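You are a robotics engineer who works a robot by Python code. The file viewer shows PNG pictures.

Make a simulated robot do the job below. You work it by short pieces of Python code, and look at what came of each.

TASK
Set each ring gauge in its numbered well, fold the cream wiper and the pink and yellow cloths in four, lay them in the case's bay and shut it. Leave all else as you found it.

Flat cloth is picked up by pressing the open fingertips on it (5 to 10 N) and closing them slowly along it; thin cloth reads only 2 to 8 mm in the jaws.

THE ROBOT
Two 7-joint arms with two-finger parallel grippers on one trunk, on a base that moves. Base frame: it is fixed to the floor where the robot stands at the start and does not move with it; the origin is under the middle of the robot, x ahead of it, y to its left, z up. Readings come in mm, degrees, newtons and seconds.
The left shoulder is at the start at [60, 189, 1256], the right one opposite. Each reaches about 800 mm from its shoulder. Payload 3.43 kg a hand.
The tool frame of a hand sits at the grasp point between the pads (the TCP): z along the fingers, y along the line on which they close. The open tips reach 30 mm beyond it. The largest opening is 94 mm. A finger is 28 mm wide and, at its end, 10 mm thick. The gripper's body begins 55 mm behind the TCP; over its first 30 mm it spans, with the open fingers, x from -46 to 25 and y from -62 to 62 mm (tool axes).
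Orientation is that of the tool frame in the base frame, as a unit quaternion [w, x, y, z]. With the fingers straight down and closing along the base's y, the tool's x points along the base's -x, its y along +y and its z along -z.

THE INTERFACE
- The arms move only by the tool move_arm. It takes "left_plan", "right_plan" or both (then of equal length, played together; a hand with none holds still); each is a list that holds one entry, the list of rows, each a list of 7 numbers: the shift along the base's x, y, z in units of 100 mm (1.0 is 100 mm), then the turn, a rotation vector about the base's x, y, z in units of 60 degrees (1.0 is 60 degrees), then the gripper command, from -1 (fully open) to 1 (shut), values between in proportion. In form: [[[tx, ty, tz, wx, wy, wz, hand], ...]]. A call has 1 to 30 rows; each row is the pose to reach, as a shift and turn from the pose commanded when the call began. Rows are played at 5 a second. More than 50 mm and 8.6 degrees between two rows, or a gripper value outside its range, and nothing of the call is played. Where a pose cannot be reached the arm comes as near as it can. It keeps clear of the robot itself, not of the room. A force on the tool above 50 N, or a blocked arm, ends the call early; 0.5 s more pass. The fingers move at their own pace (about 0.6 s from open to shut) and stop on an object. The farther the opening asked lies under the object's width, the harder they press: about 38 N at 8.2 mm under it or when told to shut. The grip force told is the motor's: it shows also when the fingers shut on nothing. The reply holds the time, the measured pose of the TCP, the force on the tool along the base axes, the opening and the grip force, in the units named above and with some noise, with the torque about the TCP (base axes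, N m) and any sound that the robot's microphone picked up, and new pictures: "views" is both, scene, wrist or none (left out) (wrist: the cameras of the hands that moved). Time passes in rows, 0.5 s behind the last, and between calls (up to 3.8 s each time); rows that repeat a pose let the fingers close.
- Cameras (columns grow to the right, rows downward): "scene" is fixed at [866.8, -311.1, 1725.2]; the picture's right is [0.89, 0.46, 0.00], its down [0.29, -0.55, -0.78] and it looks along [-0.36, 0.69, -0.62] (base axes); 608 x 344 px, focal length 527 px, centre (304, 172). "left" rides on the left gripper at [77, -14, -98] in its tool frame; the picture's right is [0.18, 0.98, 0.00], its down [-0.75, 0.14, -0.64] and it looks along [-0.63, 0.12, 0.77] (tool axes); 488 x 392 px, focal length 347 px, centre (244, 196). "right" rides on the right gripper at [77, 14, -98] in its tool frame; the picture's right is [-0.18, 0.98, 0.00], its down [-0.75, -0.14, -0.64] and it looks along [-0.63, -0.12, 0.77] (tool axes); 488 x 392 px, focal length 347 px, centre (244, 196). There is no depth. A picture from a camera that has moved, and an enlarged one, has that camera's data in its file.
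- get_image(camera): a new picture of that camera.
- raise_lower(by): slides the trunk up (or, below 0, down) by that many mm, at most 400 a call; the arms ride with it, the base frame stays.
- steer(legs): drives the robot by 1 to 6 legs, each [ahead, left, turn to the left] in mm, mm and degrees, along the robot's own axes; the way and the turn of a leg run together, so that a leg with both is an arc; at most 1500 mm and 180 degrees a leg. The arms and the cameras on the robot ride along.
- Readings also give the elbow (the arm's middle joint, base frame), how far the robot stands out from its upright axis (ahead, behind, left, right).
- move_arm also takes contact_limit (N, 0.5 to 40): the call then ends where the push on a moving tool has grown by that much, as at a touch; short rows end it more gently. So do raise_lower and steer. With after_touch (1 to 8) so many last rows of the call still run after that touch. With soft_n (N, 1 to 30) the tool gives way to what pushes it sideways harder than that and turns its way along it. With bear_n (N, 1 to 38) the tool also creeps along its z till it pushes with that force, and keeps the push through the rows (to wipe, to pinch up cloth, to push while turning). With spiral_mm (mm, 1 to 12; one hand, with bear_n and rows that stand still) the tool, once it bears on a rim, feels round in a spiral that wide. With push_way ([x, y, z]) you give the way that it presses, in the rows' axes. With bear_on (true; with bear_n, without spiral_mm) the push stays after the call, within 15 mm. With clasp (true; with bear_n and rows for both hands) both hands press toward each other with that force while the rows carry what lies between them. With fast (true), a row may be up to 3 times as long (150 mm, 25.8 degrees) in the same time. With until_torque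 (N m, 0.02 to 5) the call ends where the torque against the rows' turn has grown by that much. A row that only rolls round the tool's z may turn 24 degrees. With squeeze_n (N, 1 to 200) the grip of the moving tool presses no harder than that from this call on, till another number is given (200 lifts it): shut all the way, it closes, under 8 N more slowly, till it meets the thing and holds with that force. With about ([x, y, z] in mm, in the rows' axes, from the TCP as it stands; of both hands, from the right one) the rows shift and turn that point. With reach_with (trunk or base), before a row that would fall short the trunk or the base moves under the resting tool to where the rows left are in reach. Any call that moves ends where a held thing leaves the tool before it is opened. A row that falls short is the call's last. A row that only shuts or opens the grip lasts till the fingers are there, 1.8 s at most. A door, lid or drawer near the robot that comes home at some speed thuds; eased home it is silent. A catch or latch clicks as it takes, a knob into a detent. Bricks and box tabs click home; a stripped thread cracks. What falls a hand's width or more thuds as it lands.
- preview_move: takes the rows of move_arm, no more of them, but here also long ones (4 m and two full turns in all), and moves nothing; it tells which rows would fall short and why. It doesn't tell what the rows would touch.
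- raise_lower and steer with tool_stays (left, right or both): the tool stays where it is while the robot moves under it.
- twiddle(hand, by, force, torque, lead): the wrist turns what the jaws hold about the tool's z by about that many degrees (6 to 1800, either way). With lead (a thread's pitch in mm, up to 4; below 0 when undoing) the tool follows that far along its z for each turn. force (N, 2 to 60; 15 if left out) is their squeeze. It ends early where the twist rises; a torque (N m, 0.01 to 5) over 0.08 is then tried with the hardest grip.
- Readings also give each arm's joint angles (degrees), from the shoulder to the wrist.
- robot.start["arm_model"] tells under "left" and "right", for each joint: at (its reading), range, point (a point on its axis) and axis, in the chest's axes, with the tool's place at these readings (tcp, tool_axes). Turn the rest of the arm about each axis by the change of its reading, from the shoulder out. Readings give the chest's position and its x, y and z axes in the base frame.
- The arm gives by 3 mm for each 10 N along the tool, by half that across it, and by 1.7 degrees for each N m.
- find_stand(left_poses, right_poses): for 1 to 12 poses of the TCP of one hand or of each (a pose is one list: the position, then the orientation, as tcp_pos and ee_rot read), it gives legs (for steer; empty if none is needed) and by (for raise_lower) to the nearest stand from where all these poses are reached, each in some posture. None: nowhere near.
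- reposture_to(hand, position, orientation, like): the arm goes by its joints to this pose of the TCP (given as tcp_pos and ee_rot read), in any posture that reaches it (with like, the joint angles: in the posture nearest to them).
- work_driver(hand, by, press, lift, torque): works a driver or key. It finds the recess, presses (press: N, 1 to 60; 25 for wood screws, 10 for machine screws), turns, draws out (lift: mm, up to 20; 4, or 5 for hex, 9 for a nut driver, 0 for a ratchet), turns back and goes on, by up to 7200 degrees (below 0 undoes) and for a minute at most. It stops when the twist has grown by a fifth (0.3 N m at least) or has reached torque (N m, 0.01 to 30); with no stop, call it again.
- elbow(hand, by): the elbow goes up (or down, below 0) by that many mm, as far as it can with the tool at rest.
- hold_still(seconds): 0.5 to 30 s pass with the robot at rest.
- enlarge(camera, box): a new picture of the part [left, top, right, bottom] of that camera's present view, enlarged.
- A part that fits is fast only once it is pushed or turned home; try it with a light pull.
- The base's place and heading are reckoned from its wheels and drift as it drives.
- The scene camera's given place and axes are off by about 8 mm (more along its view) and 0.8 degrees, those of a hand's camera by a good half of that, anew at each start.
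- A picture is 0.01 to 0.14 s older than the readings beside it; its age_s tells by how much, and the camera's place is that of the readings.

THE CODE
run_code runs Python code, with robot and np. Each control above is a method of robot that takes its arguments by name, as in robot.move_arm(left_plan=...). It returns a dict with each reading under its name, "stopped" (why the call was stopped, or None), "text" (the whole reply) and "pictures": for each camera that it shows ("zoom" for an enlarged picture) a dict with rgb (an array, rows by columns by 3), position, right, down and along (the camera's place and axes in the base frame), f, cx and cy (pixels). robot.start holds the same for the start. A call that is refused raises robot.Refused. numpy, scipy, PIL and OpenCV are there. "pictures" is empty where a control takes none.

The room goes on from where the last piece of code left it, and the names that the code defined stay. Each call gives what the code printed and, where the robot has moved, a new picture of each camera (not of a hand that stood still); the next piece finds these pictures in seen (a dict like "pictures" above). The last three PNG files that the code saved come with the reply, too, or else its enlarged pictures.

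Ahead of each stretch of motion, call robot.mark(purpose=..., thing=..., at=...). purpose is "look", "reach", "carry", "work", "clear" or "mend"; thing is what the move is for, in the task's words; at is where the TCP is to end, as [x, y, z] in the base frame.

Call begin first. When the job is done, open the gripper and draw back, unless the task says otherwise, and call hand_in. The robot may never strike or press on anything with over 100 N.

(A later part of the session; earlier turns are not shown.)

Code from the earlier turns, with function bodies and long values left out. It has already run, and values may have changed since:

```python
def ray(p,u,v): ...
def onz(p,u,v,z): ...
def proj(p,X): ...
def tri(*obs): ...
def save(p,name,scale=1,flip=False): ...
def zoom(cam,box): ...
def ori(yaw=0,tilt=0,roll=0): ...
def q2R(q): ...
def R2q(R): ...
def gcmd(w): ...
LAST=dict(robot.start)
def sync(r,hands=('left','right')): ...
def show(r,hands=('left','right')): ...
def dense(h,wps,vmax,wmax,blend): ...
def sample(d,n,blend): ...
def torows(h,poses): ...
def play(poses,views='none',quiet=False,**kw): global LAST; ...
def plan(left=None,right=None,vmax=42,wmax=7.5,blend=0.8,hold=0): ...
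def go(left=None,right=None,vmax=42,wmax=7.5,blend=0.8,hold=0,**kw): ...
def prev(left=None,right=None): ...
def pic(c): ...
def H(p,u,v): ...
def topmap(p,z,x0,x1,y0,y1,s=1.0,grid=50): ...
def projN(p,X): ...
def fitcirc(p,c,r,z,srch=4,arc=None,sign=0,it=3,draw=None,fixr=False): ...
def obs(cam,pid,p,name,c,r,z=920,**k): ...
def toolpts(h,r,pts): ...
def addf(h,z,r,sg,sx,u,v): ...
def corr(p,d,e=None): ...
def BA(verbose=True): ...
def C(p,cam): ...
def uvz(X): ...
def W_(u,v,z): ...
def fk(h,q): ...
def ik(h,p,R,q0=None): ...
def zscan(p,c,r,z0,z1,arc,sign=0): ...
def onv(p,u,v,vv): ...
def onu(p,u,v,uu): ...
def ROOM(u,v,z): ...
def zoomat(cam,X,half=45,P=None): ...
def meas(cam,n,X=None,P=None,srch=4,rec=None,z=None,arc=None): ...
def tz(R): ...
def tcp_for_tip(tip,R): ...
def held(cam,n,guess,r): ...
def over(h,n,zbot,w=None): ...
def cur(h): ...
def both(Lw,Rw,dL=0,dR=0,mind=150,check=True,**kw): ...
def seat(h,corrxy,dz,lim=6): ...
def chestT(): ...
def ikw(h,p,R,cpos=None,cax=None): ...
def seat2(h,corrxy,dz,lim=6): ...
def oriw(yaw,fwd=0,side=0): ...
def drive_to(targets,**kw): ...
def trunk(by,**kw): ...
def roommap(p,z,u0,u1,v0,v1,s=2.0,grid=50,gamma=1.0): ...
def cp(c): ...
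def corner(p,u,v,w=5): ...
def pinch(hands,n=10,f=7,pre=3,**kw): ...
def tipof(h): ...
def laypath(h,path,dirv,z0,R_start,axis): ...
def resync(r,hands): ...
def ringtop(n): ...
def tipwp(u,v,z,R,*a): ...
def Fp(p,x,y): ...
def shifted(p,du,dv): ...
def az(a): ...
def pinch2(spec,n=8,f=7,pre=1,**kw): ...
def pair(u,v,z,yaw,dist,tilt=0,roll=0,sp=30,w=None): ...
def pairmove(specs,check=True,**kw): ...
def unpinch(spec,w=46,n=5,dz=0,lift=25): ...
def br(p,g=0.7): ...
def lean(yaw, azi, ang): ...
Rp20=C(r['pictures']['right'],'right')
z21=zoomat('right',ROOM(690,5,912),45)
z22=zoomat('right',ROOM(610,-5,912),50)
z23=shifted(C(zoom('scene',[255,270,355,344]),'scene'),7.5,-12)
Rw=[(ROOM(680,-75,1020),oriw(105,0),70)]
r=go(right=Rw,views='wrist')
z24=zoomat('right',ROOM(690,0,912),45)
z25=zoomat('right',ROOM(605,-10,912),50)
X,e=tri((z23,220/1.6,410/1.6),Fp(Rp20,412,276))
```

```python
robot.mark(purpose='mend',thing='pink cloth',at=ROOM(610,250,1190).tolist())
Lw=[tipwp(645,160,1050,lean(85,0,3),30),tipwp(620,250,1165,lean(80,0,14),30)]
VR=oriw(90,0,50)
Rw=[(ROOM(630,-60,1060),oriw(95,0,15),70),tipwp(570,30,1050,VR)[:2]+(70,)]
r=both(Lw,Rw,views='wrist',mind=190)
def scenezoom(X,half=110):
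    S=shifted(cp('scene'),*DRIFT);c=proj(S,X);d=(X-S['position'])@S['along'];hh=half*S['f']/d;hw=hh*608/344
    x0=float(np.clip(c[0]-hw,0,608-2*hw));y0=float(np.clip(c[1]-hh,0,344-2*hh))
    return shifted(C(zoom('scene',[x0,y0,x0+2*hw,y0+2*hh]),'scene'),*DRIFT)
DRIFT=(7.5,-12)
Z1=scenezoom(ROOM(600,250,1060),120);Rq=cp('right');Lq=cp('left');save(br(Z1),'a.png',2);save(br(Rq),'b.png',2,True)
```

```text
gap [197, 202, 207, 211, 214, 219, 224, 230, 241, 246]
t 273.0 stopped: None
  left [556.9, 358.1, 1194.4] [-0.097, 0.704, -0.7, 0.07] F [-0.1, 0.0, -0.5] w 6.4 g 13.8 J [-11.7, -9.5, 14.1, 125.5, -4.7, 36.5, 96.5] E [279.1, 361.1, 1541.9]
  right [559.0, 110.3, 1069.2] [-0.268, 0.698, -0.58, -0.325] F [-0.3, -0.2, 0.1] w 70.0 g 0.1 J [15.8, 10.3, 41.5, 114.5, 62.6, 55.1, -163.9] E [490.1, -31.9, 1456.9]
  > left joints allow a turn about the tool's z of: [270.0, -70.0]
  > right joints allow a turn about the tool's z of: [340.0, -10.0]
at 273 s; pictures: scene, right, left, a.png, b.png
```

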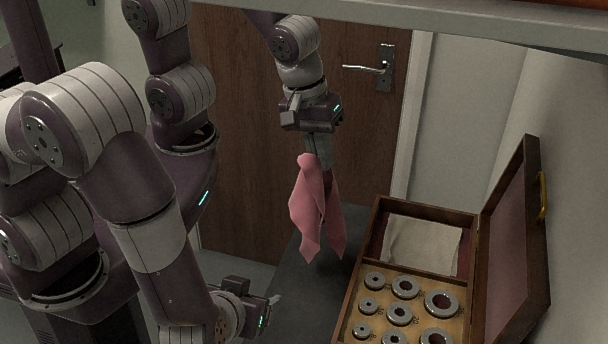

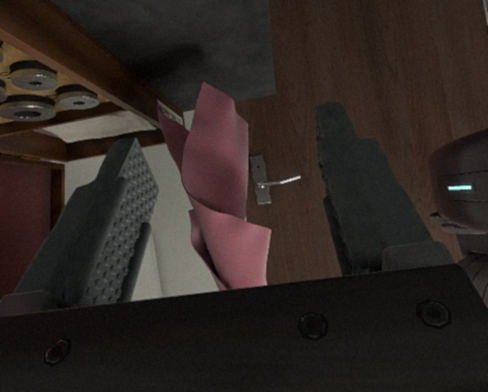

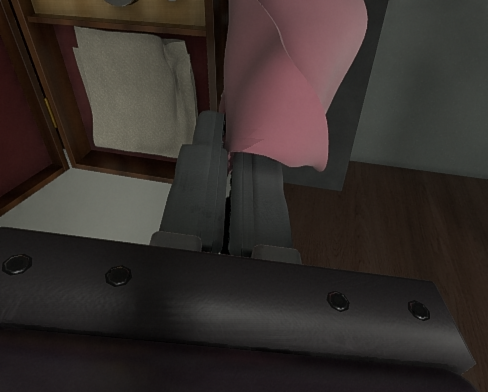

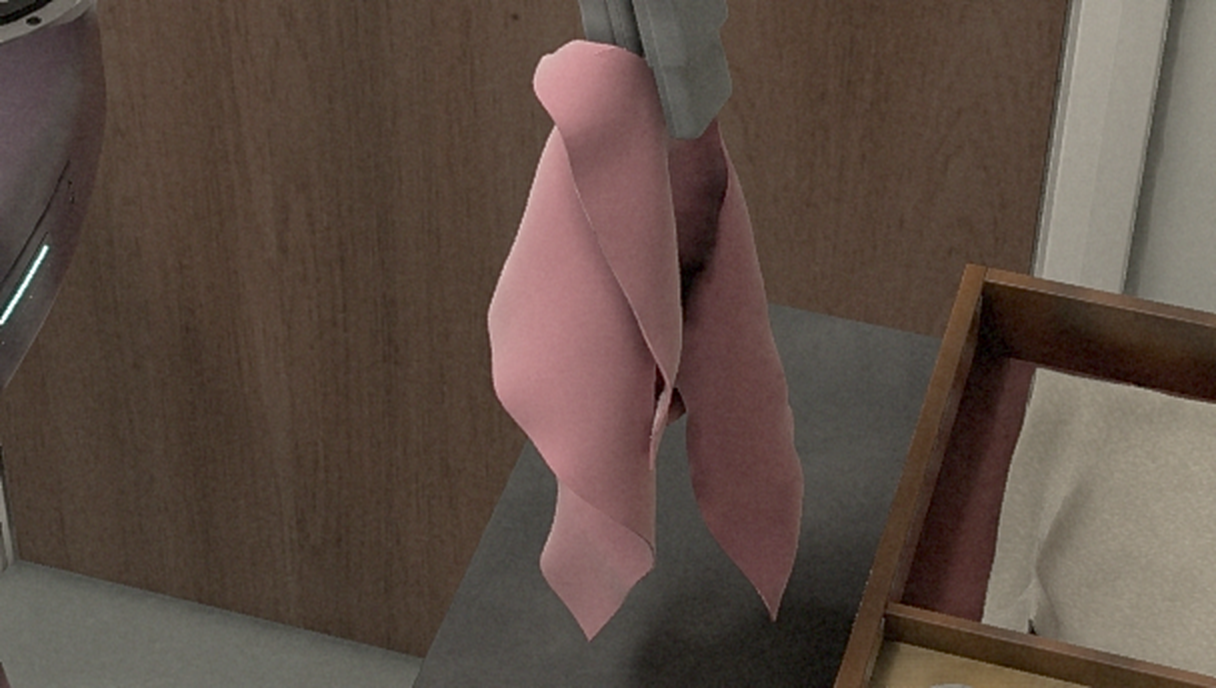

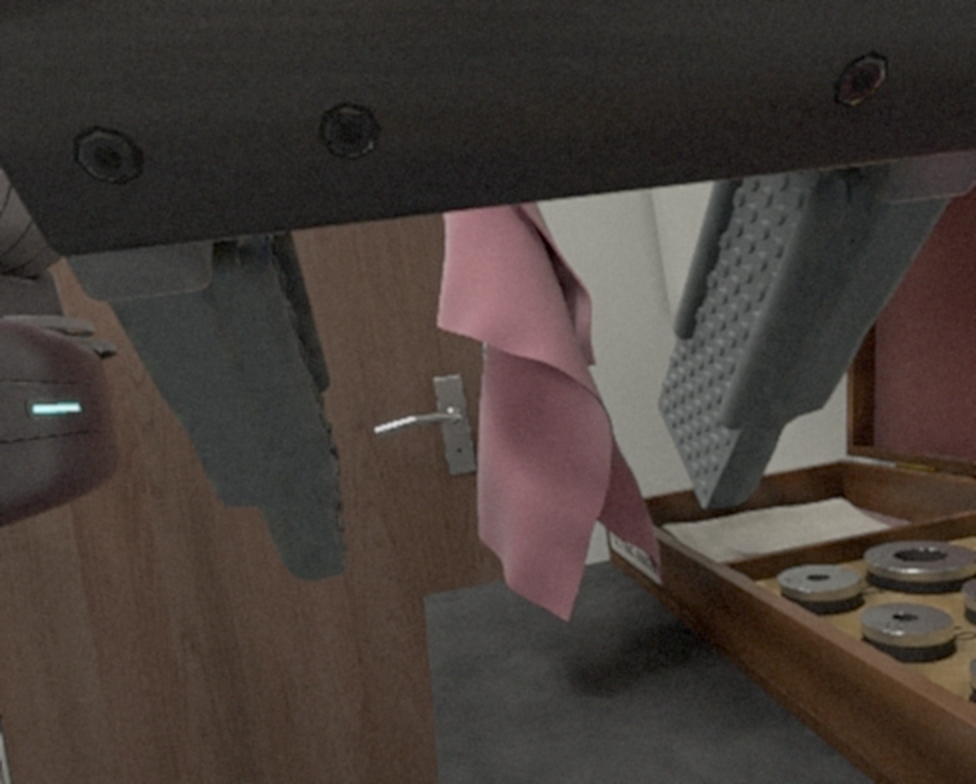

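```python
for n,o in dict(X2=[H(Z1,590,640),Fp(Rq,568,620)],X1=[H(Z1,775,621),Fp(Rq,660,575)],X2l=[H(Z1,541,563),Fp(Rq,480,540)],X3=[H(Z1,496,392),Fp(Rq,439,326)],X4=[H(Z1,652,470),Fp(Rq,592,365)]).items():
    X,e=tri(*o);print(n,uvz(X),e)
print(uvz(tipof('left')))
save(br(zoom('right',[140,60,290,260])),'b.png',2,True)
```

```text
X2 [608.14 207.16 955.4 ] [0.4, 0.4]
X1 [667.37 237.08 957.01] [2.1, 2.1]
X2l [581.61 206.7  995.41] [9.1, 9.1]
X3 [ 574.71  182.88 1094.76] [7.4, 7.4]
X4 [ 633.1   185.65 1070.8 ] [1.4, 1.4]
[ 620.  250. 1165.]
at 275 s; pictures: b.png
```

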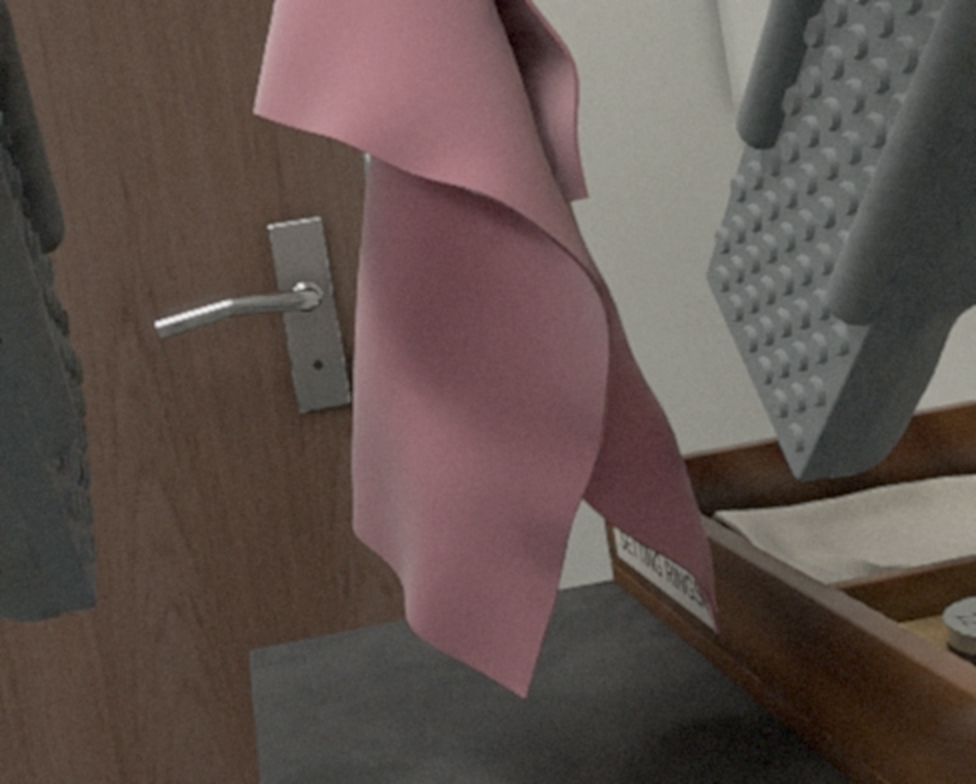

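```python
Z2=scenezoom(ROOM(595,200,1100),55);Rq2=C(zoom('right',[190,180,300,290]),'right');Lq2=cp('left')
save(br(Z2),'a.png',2);save(br(Rq2),'b.png',2,True);save(br(Lq2,0.6),'c.png',2,True)
def epi(pa,ua,va,pb,ds):
    o,d=ray(pa,ua,va);return [(uvz(o+d*t).round().tolist(),(2*proj(pb,o+d*t)).round().tolist()) for t in ds]
for e in epi(*Fp(Rq,439,326),Z2,range(220,360,20)): print(e)
```

```text
([563.0, 107.0, 1090.0], [219.0, 746.0])
([564.0, 127.0, 1092.0], [272.0, 648.0])
([566.0, 147.0, 1094.0], [323.0, 554.0])
([567.0, 167.0, 1096.0], [373.0, 463.0])
([568.0, 187.0, 1098.0], [421.0, 374.0])
([569.0, 206.0, 1099.0], [468.0, 288.0])
([570.0, 226.0, 1101.0], [514.0, 204.0])
at 275 s; pictures: a.png, b.png, c.png
```

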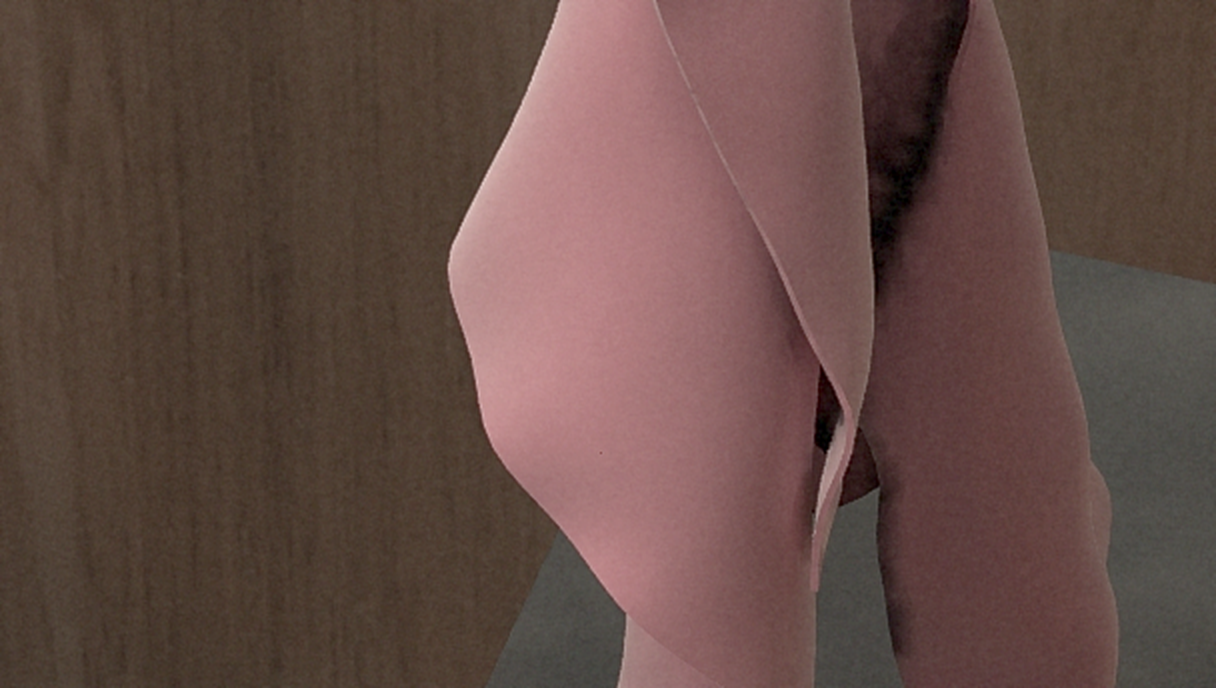

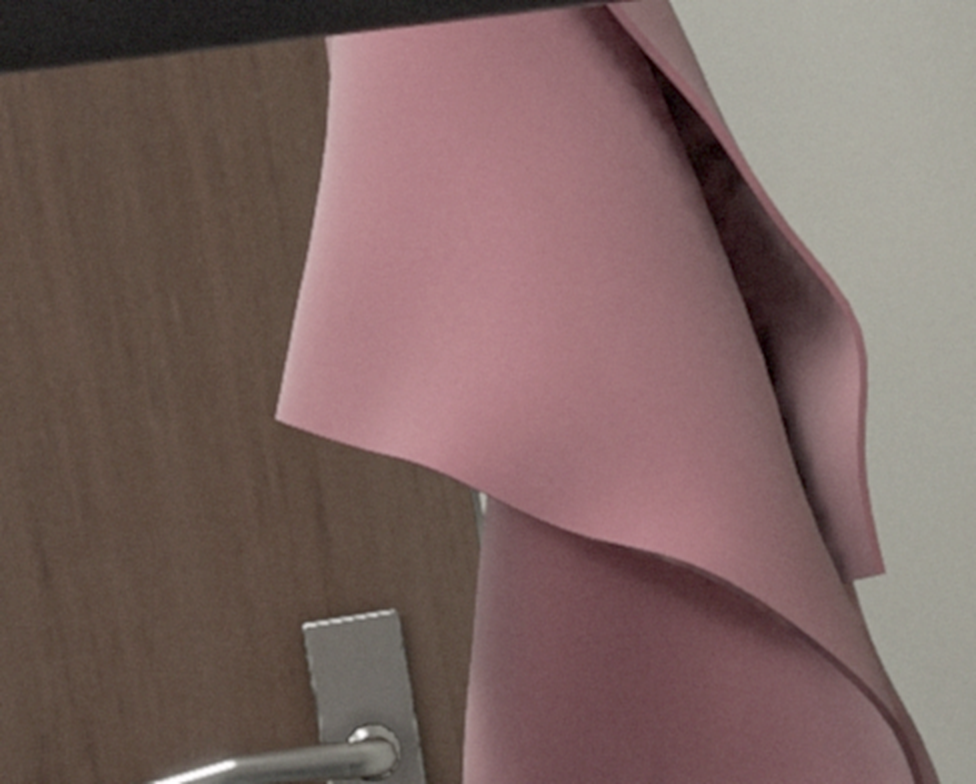

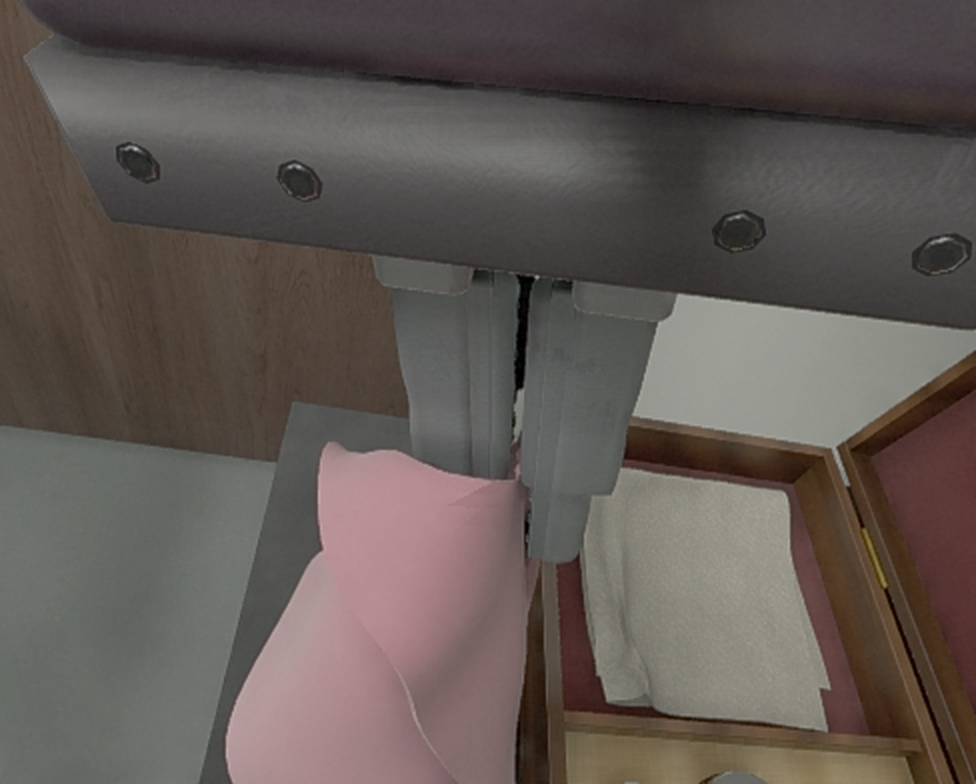

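```python
robot.mark(purpose='mend',thing='pink cloth',at=ROOM(610,315,1085).tolist())
Lw=[tipwp(610,250,1118,lean(80,0,11),20),tipwp(610,268,1100,lean(80,0,9),16),tipwp(610,318,1058,lean(80,0,6),16)]
r=both(Lw,[(ROOM(605,110,1050),oriw(92,0,5),80)],views='wrist',mind=150)
Z1=scenezoom(ROOM(610,260,950),110);Rq=cp('right');save(br(Z1),'a.png',2);save(br(Rq),'b.png',2,True);save(roommap(Rq,903,520,720,130,330,3.5,grid=20,gamma=0.7),'c.png')
```

```text
gap [241, 225, 209, 200, 194, 190, 187, 193, 204, 208]
t 277.8 stopped: None
  left [538.9, 422.7, 1087.9] [-0.041, 0.708, -0.704, 0.031] F [0.1, 0.2, -0.1] w 6.4 g 14.2 J [3.4, 4.0, 21.6, 127.3, 1.3, 21.0, 76.8] E [366.0, 386.3, 1518.1]
  right [574.8, 217.4, 1050.3] [-0.027, 0.779, -0.625, -0.032] F [-0.4, -0.4, 0.4] w 80.1 g 0.0 J [-30.0, 22.1, 15.6, 116.1, 10.3, 24.2, -72.8] E [460.0, 105.1, 1483.2]
  > left joints allow a turn about the tool's z of: [250.0, -90.0]
  > right joints allow a turn about the tool's z of: [240.0, -100.0]
at 278 s; pictures: scene, right, left, a.png, b.png, c.png
```

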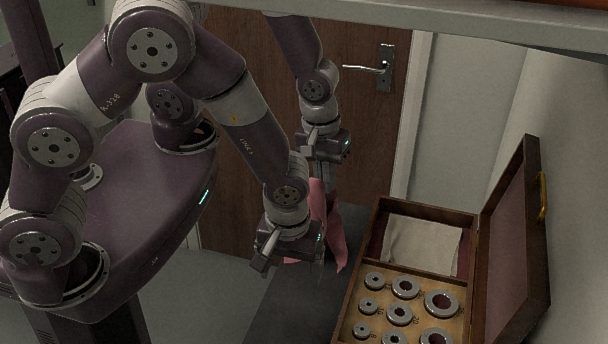

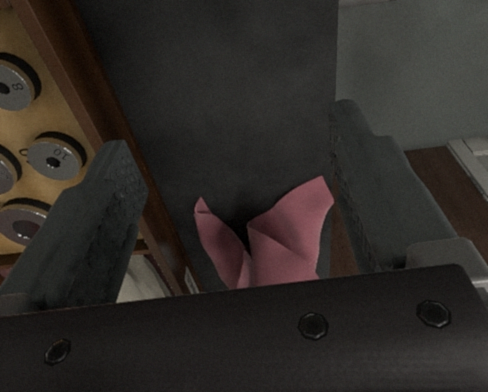

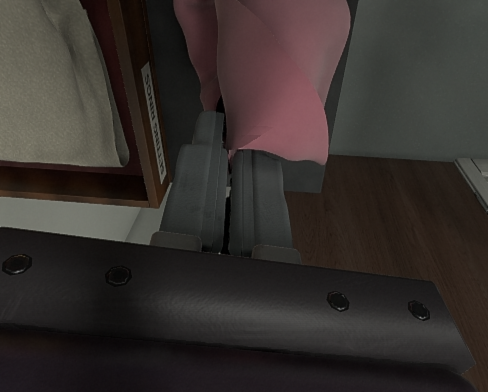

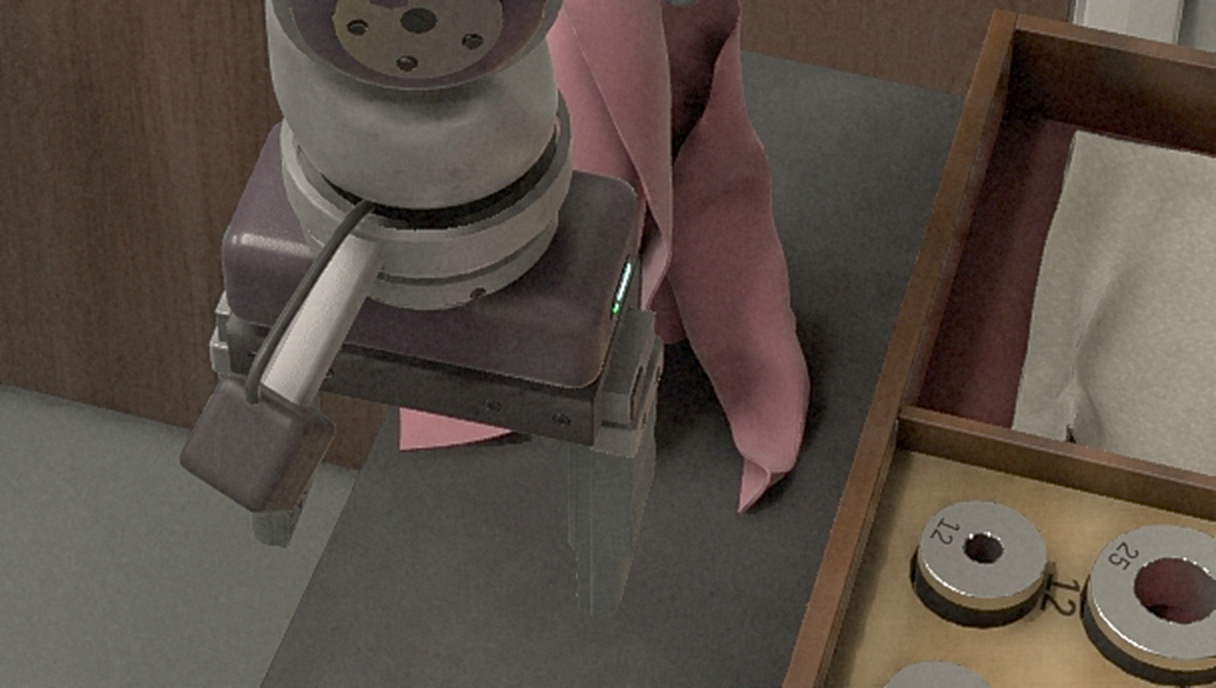

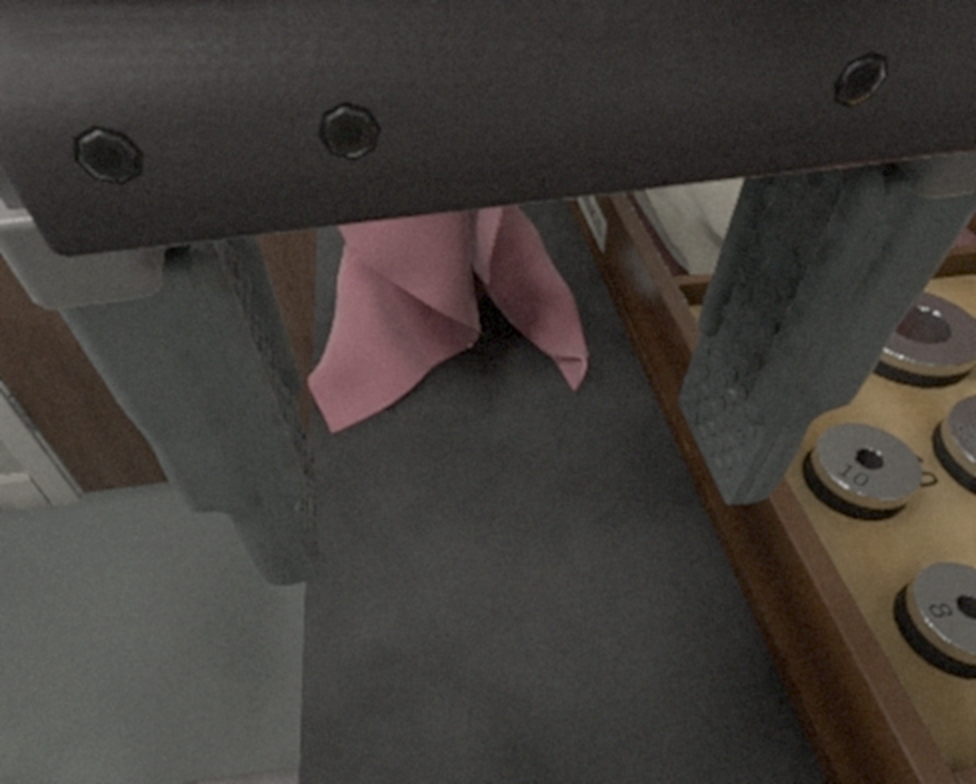

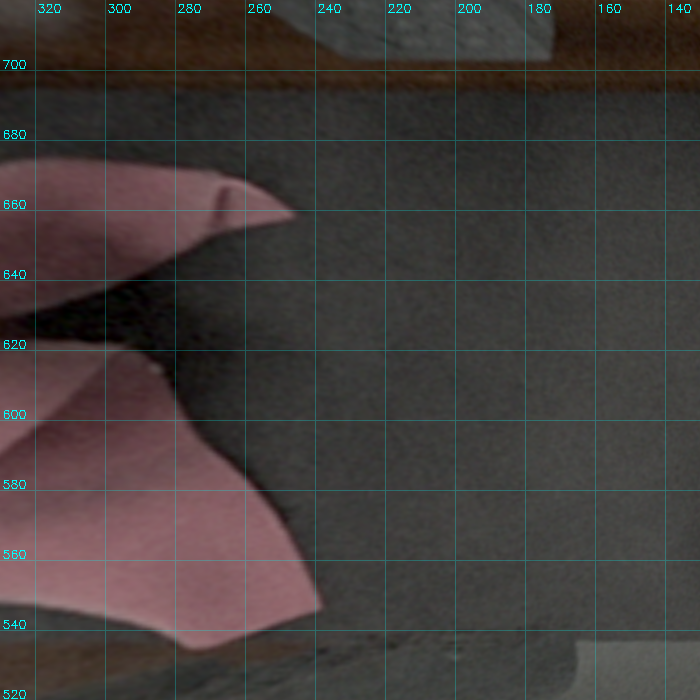

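```python
import inspect
ps=cp('scene'); pl=cp('left'); pr=cp('right')
save(ps['rgb'],'s.png',2,False); save(pl['rgb'],'l.png',2,True); save(pr['rgb'],'r.png',2,True)
print(tipof('left'),tipof('right'))
```

```text
[ 541.83  423.84 1058.  ] [ 574.35  220.98 1020.11]
at 280 s; pictures: s.png, l.png, r.png
```

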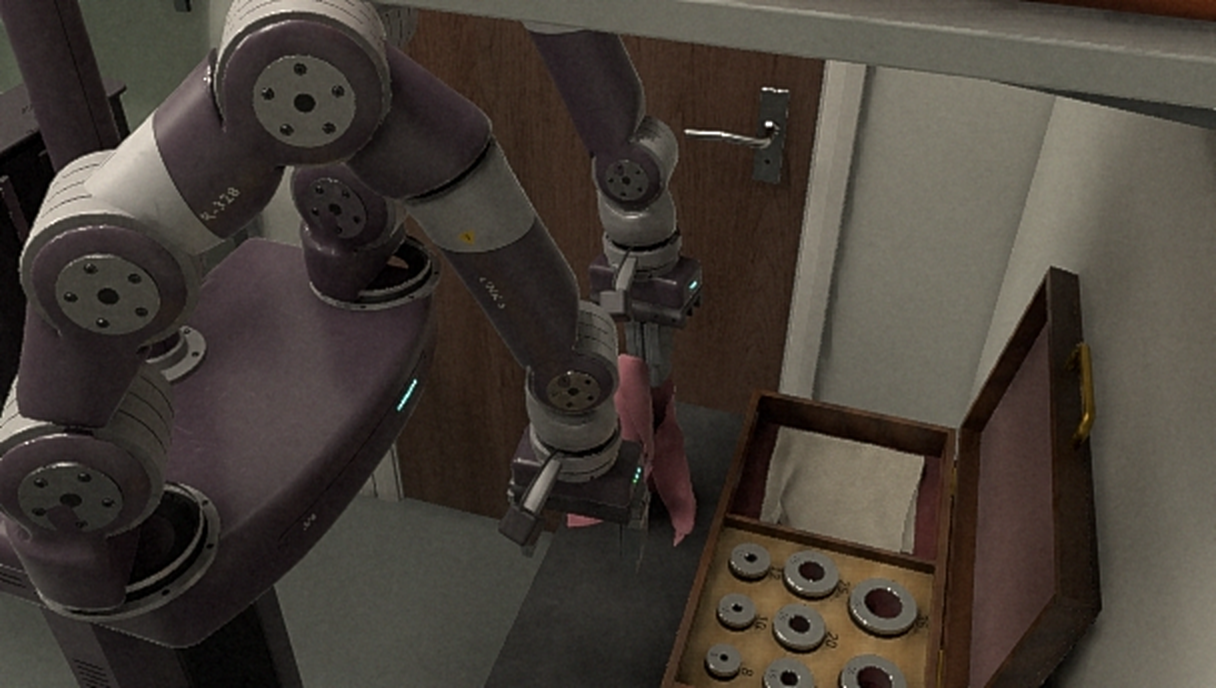

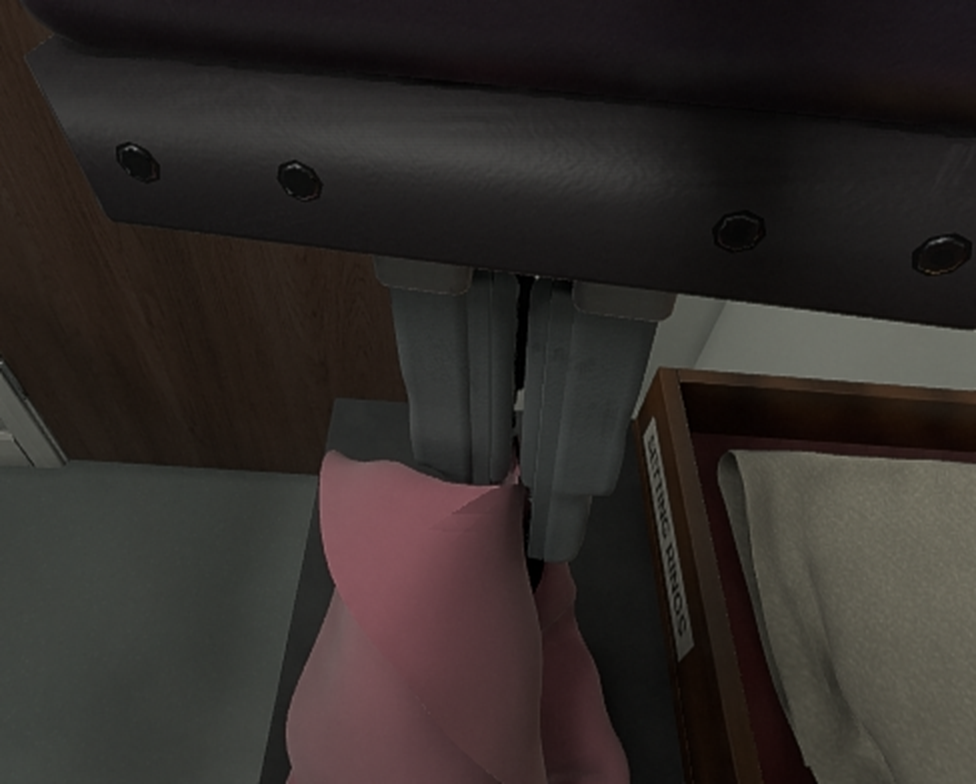

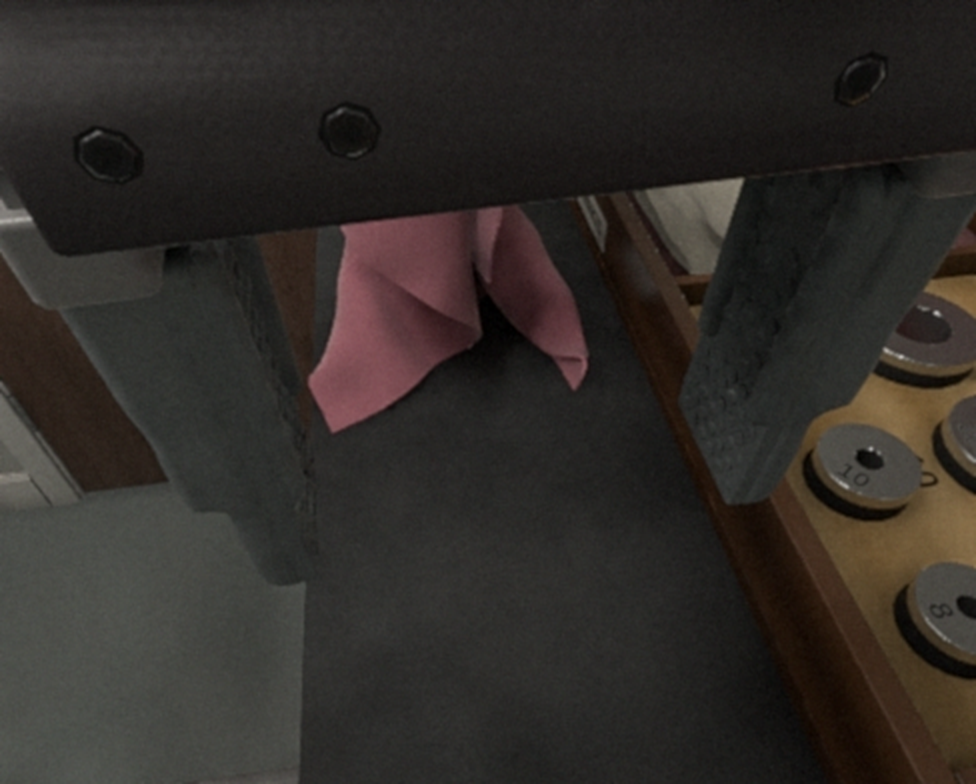

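```python
import dis
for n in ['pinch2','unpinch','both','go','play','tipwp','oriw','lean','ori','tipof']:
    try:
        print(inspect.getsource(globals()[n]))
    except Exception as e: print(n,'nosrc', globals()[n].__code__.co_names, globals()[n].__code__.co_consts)
print(uvz(tipof('left')),uvz(tipof('right')))
m=roommap(pr,901,500,720,150,400,3.0,25)
print(type(m))
save(m,'m.png',1,False)
z=zoom('right',[200,150,380,300])
save(z['rgb'],'z.png',2,True)
```

```text
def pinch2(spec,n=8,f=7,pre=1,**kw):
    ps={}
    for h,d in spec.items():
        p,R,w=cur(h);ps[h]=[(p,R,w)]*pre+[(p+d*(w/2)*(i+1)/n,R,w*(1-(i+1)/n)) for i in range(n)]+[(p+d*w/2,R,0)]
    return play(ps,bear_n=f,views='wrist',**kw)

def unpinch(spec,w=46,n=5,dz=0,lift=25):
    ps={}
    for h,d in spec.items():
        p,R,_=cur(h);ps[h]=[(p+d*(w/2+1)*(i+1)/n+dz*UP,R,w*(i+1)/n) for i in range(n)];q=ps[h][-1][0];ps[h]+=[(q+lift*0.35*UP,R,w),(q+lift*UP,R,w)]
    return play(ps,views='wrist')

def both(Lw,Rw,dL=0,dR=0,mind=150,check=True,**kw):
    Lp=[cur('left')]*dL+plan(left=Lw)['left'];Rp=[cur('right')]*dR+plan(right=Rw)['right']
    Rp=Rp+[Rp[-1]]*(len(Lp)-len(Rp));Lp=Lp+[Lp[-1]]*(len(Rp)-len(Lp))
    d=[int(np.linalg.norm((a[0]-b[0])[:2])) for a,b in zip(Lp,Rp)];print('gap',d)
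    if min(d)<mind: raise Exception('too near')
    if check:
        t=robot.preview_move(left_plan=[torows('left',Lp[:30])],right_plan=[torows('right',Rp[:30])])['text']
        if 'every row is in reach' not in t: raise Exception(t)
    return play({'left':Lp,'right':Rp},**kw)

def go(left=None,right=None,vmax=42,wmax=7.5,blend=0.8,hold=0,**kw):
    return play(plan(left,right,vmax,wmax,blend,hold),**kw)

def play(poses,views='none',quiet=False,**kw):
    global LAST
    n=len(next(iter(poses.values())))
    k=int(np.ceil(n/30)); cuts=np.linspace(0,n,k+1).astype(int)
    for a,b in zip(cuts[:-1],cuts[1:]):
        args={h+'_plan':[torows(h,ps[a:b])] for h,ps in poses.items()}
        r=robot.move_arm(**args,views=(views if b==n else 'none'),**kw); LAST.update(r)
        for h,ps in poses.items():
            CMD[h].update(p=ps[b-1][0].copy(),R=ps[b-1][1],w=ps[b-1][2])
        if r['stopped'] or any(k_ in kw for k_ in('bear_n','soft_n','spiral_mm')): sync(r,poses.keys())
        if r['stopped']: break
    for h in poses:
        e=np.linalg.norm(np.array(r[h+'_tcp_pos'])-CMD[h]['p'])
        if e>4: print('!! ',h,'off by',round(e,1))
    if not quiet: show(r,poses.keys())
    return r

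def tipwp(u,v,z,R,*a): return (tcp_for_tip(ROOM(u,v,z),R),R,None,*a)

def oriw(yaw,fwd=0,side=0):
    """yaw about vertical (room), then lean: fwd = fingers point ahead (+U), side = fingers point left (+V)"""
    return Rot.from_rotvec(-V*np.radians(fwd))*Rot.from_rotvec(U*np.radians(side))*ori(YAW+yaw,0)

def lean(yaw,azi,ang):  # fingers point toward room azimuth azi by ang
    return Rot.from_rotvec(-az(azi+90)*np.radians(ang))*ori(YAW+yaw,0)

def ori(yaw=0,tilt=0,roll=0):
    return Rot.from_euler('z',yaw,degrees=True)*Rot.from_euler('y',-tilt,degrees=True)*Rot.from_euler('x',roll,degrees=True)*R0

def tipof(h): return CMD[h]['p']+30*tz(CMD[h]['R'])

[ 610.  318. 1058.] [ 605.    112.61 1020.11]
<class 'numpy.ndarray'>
at 280 s; pictures: m.png, z.png
```

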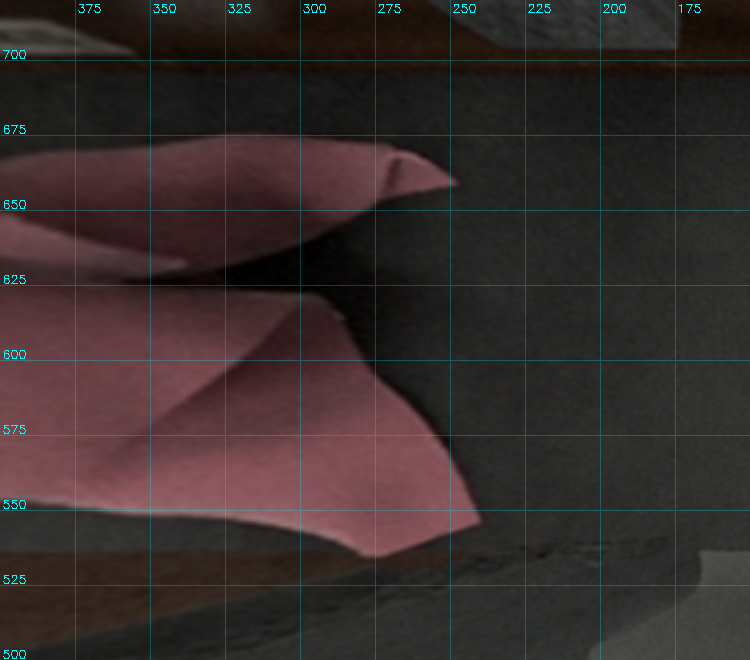

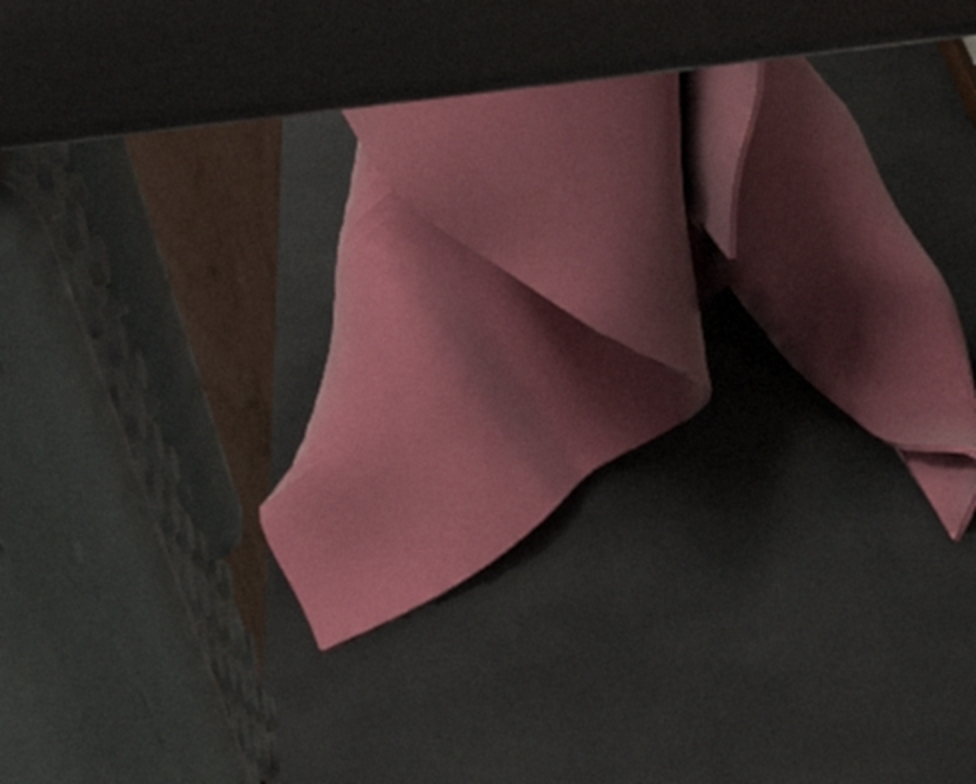

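```python
print(LAST['left_joint_angles'] if 'left_joint_angles' in LAST else [k for k in LAST.keys()])
RL=lean(80,270,24)
RR=oriw(30,0,0)
Lw=[tipwp(628,355,1035,lean(80,270,10),25),tipwp(650,405,1000,RL,22)]
Rw=[(tcp_for_tip(ROOM(575,225,965),RR),RR,42,25)]
robot.mark(purpose='reach',thing='pink cloth',at=[float(x) for x in Rw[-1][0]])
r=both(Lw,Rw,dR=1,mind=160,views='none')
print(r['text'])
ps=cp('scene'); pl=cp('left'); pr=cp('right')
save(ps['rgb'],'s.png',2,False); save(pr['rgb'],'r.png',2,True)
save(roommap(pr,901,500,720,180,430,3.0,25),'m.png',1,False)
```

```text
['stopped', 'text', 'clock', 'left_tcp_pos', 'left_ee_rot', 'left_ft_force', 'left_wrist_torque', 'left_gripper_width', 'left_grasp_force', 'left_joint angles', 'left_elbow', 'right_tcp_pos', 'right_ee_rot', 'right_ft_force', 'right_wrist_torque', 'right_gripper_width', 'right_grasp_force', 'right_joint angles', 'right_elbow', 'trunk travel left (down, up)', 'robot x, y, heading', 'stands out', 'chest position', 'chest axes', 'pictures', 'arm_model', "left joints allow a turn about the tool's z of", "right joints allow a turn about the tool's z of", 'left_mean force', 'right_mean force', 'right hand out of reach, approached as far as the arm can', 'stopped in row 5 (right hand)', 'stopped in row 5 (left hand)', 'stopped in row 10 (left hand)', 'stopped in row 8 (left hand)']
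gap [214, 228, 235, 241, 246, 250, 244, 232, 220, 210, 206]
t 282.3 stopped: None
  left [562.4, 529.1, 1027.6] [0.12, 0.694, -0.689, 0.172] F [0.1, -0.7, 0.1] w 6.2 g 12.1 J [31.6, 29.3, 22.9, 100.3, 30.3, 44.5, 24.9] E [428.1, 507.9, 1440.1]
  right [524.6, 325.9, 995.3] [-0.004, -0.344, 0.939, -0.001] F [-0.6, -0.1, 0.7] w 47.1 g 0.0 J [-49.2, 37.9, 13.7, 102.0, 0.6, 26.7, 17.3] E [445.0, 196.0, 1428.1]
  > left joints allow a turn about the tool's z of: [200.0, -140.0]
  > right joints allow a turn about the tool's z of: [150.0, -190.0]
clock: 282.3
left_tcp_pos: [562.4, 529.1, 1027.6]
left_ee_rot: [0.12, 0.694, -0.689, 0.172]
left_ft_force: [0.1, -0.7, 0.1]
left_wrist_torque: [0.08, -0.02, 0.01]
left_gripper_width: 6.2
left_grasp_force: 12.1
left_joint angles: [31.6, 29.3, 22.9, 100.3, 30.3, 44.5, 24.9]
left_elbow: [428.1, 507.9, 1440.1]
right_tcp_pos: [524.6, 325.9, 995.3]
right_ee_rot: [-0.004, -0.344, 0.939, -0.001]
right_ft_force: [-0.6, -0.1, 0.7]
right_wrist_torque: [0.02, -0.06, 0.0]
right_gripper_width: 47.1
right_grasp_force: 0.0
right_joint angles: [-49.2, 37.9, 13.7, 102.0, 0.6, 26.7, 17.3]
right_elbow: [445.0, 196.0, 1428.1]
left joints allow a turn about the tool's z of: [200.0, -140.0]
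right joints allow a turn about the tool's z of: [150.0, -190.0]
trunk travel left (down, up): [-799.0, 191.0]
robot x, y, heading: [228.4, 165.2, 9.3]
stands out: [440.0, 260.0, 450.0, 280.0]
chest position: [229.3, 168.5, 1231.0]
chest axes: [[0.9877, 0.1562, -0.0013], [-0.1562, 0.9877, -0.0016], [0.0011, 0.0017, 1.0]]
at 282 s; pictures: scene, right, left, s.png, r.png, m.png
```

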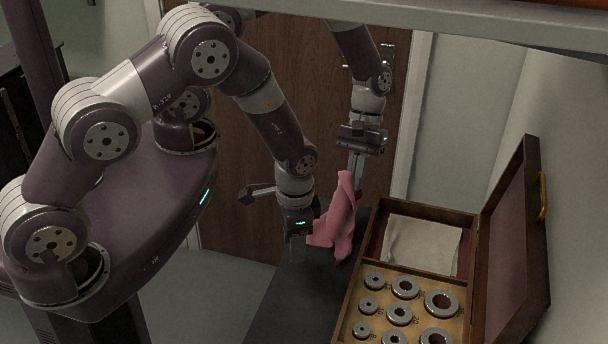

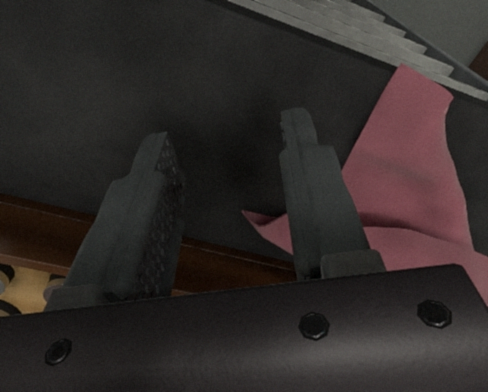

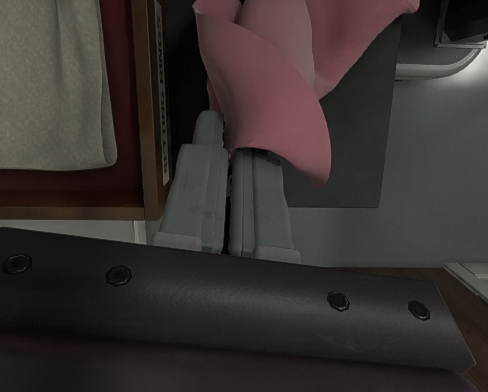

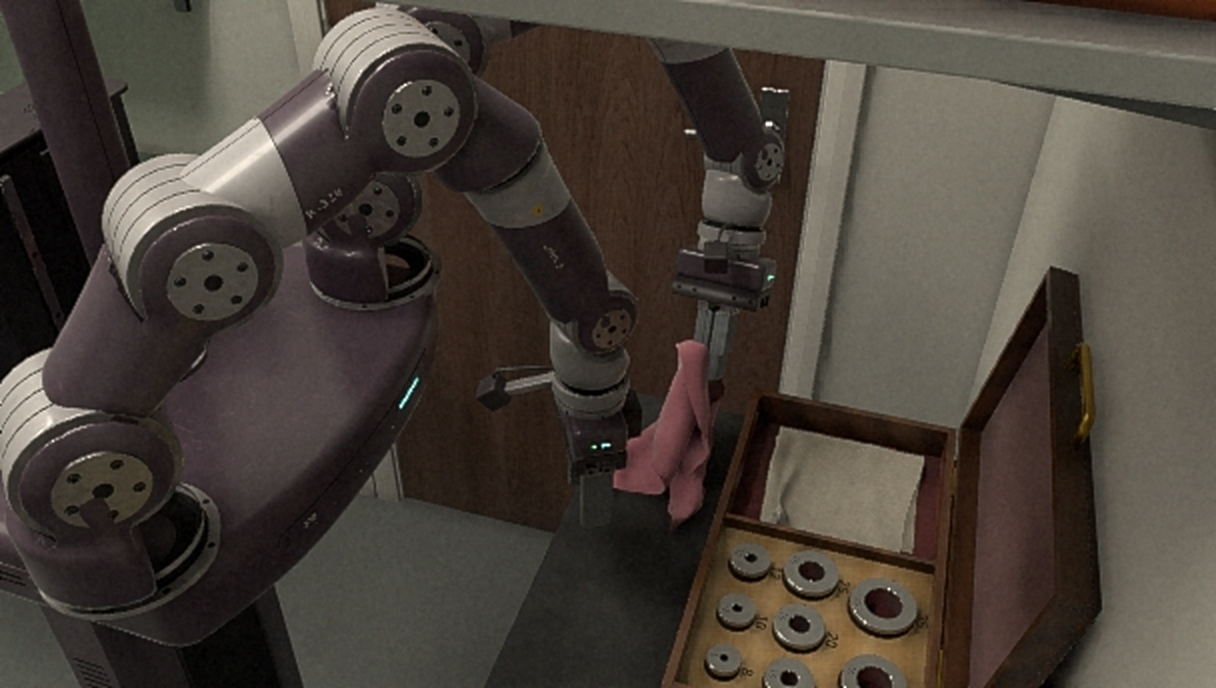

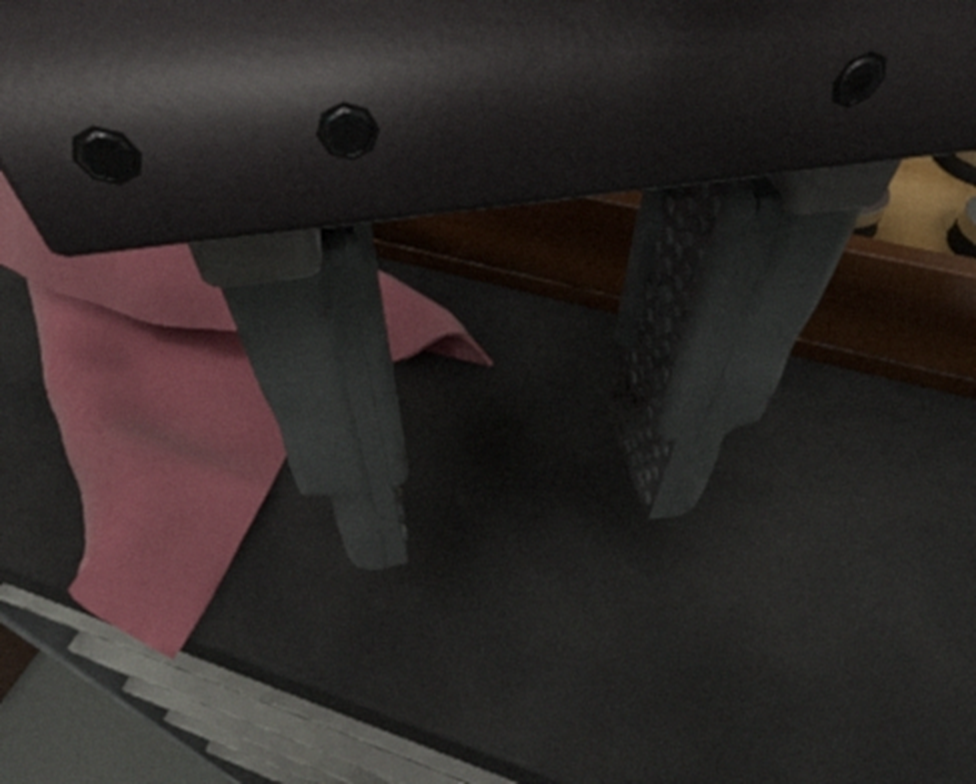

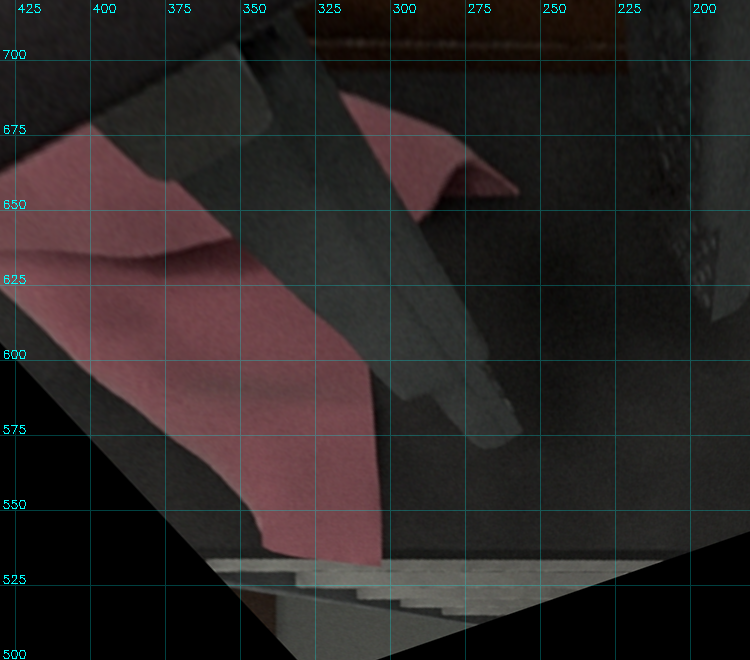

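```python
RR=oriw(94,0,0)
Rw=[(tcp_for_tip(ROOM(567,312,935),RR),RR,40,25),(tcp_for_tip(ROOM(566,322,912),RR),RR,40,14)]
print(prev(None,Rw))
robot.mark(purpose='reach',thing='pink cloth',at=[float(x) for x in Rw[-1][0]])
r=go(right=Rw)
ps=cp('scene'); pl=cp('left'); pr=cp('right')
save(ps['rgb'],'s.png',2,False); save(pr['rgb'],'r.png',2,True)
save(roommap(pr,901,500,720,230,430,3.0,25),'m.png',1,False)
```

```text
every row is in reach
{'stopped': None, 'text': 'every row is in reach', 'every row is in reach': '', 'pictures': {}}
t 286.1 stopped: None
  right [497.0, 419.8, 941.3] [0.004, 0.791, -0.612, 0.002] F [-0.3, -0.4, 0.1] w 40.0 g 0.1 J [-58.4, 55.3, 10.4, 81.2, -0.3, 33.6, -37.0] E [428.0, 255.8, 1354.8]
  > right joints allow a turn about the tool's z of: [210.0, -130.0]
at 286 s; pictures: scene, right, s.png, r.png, m.png
```

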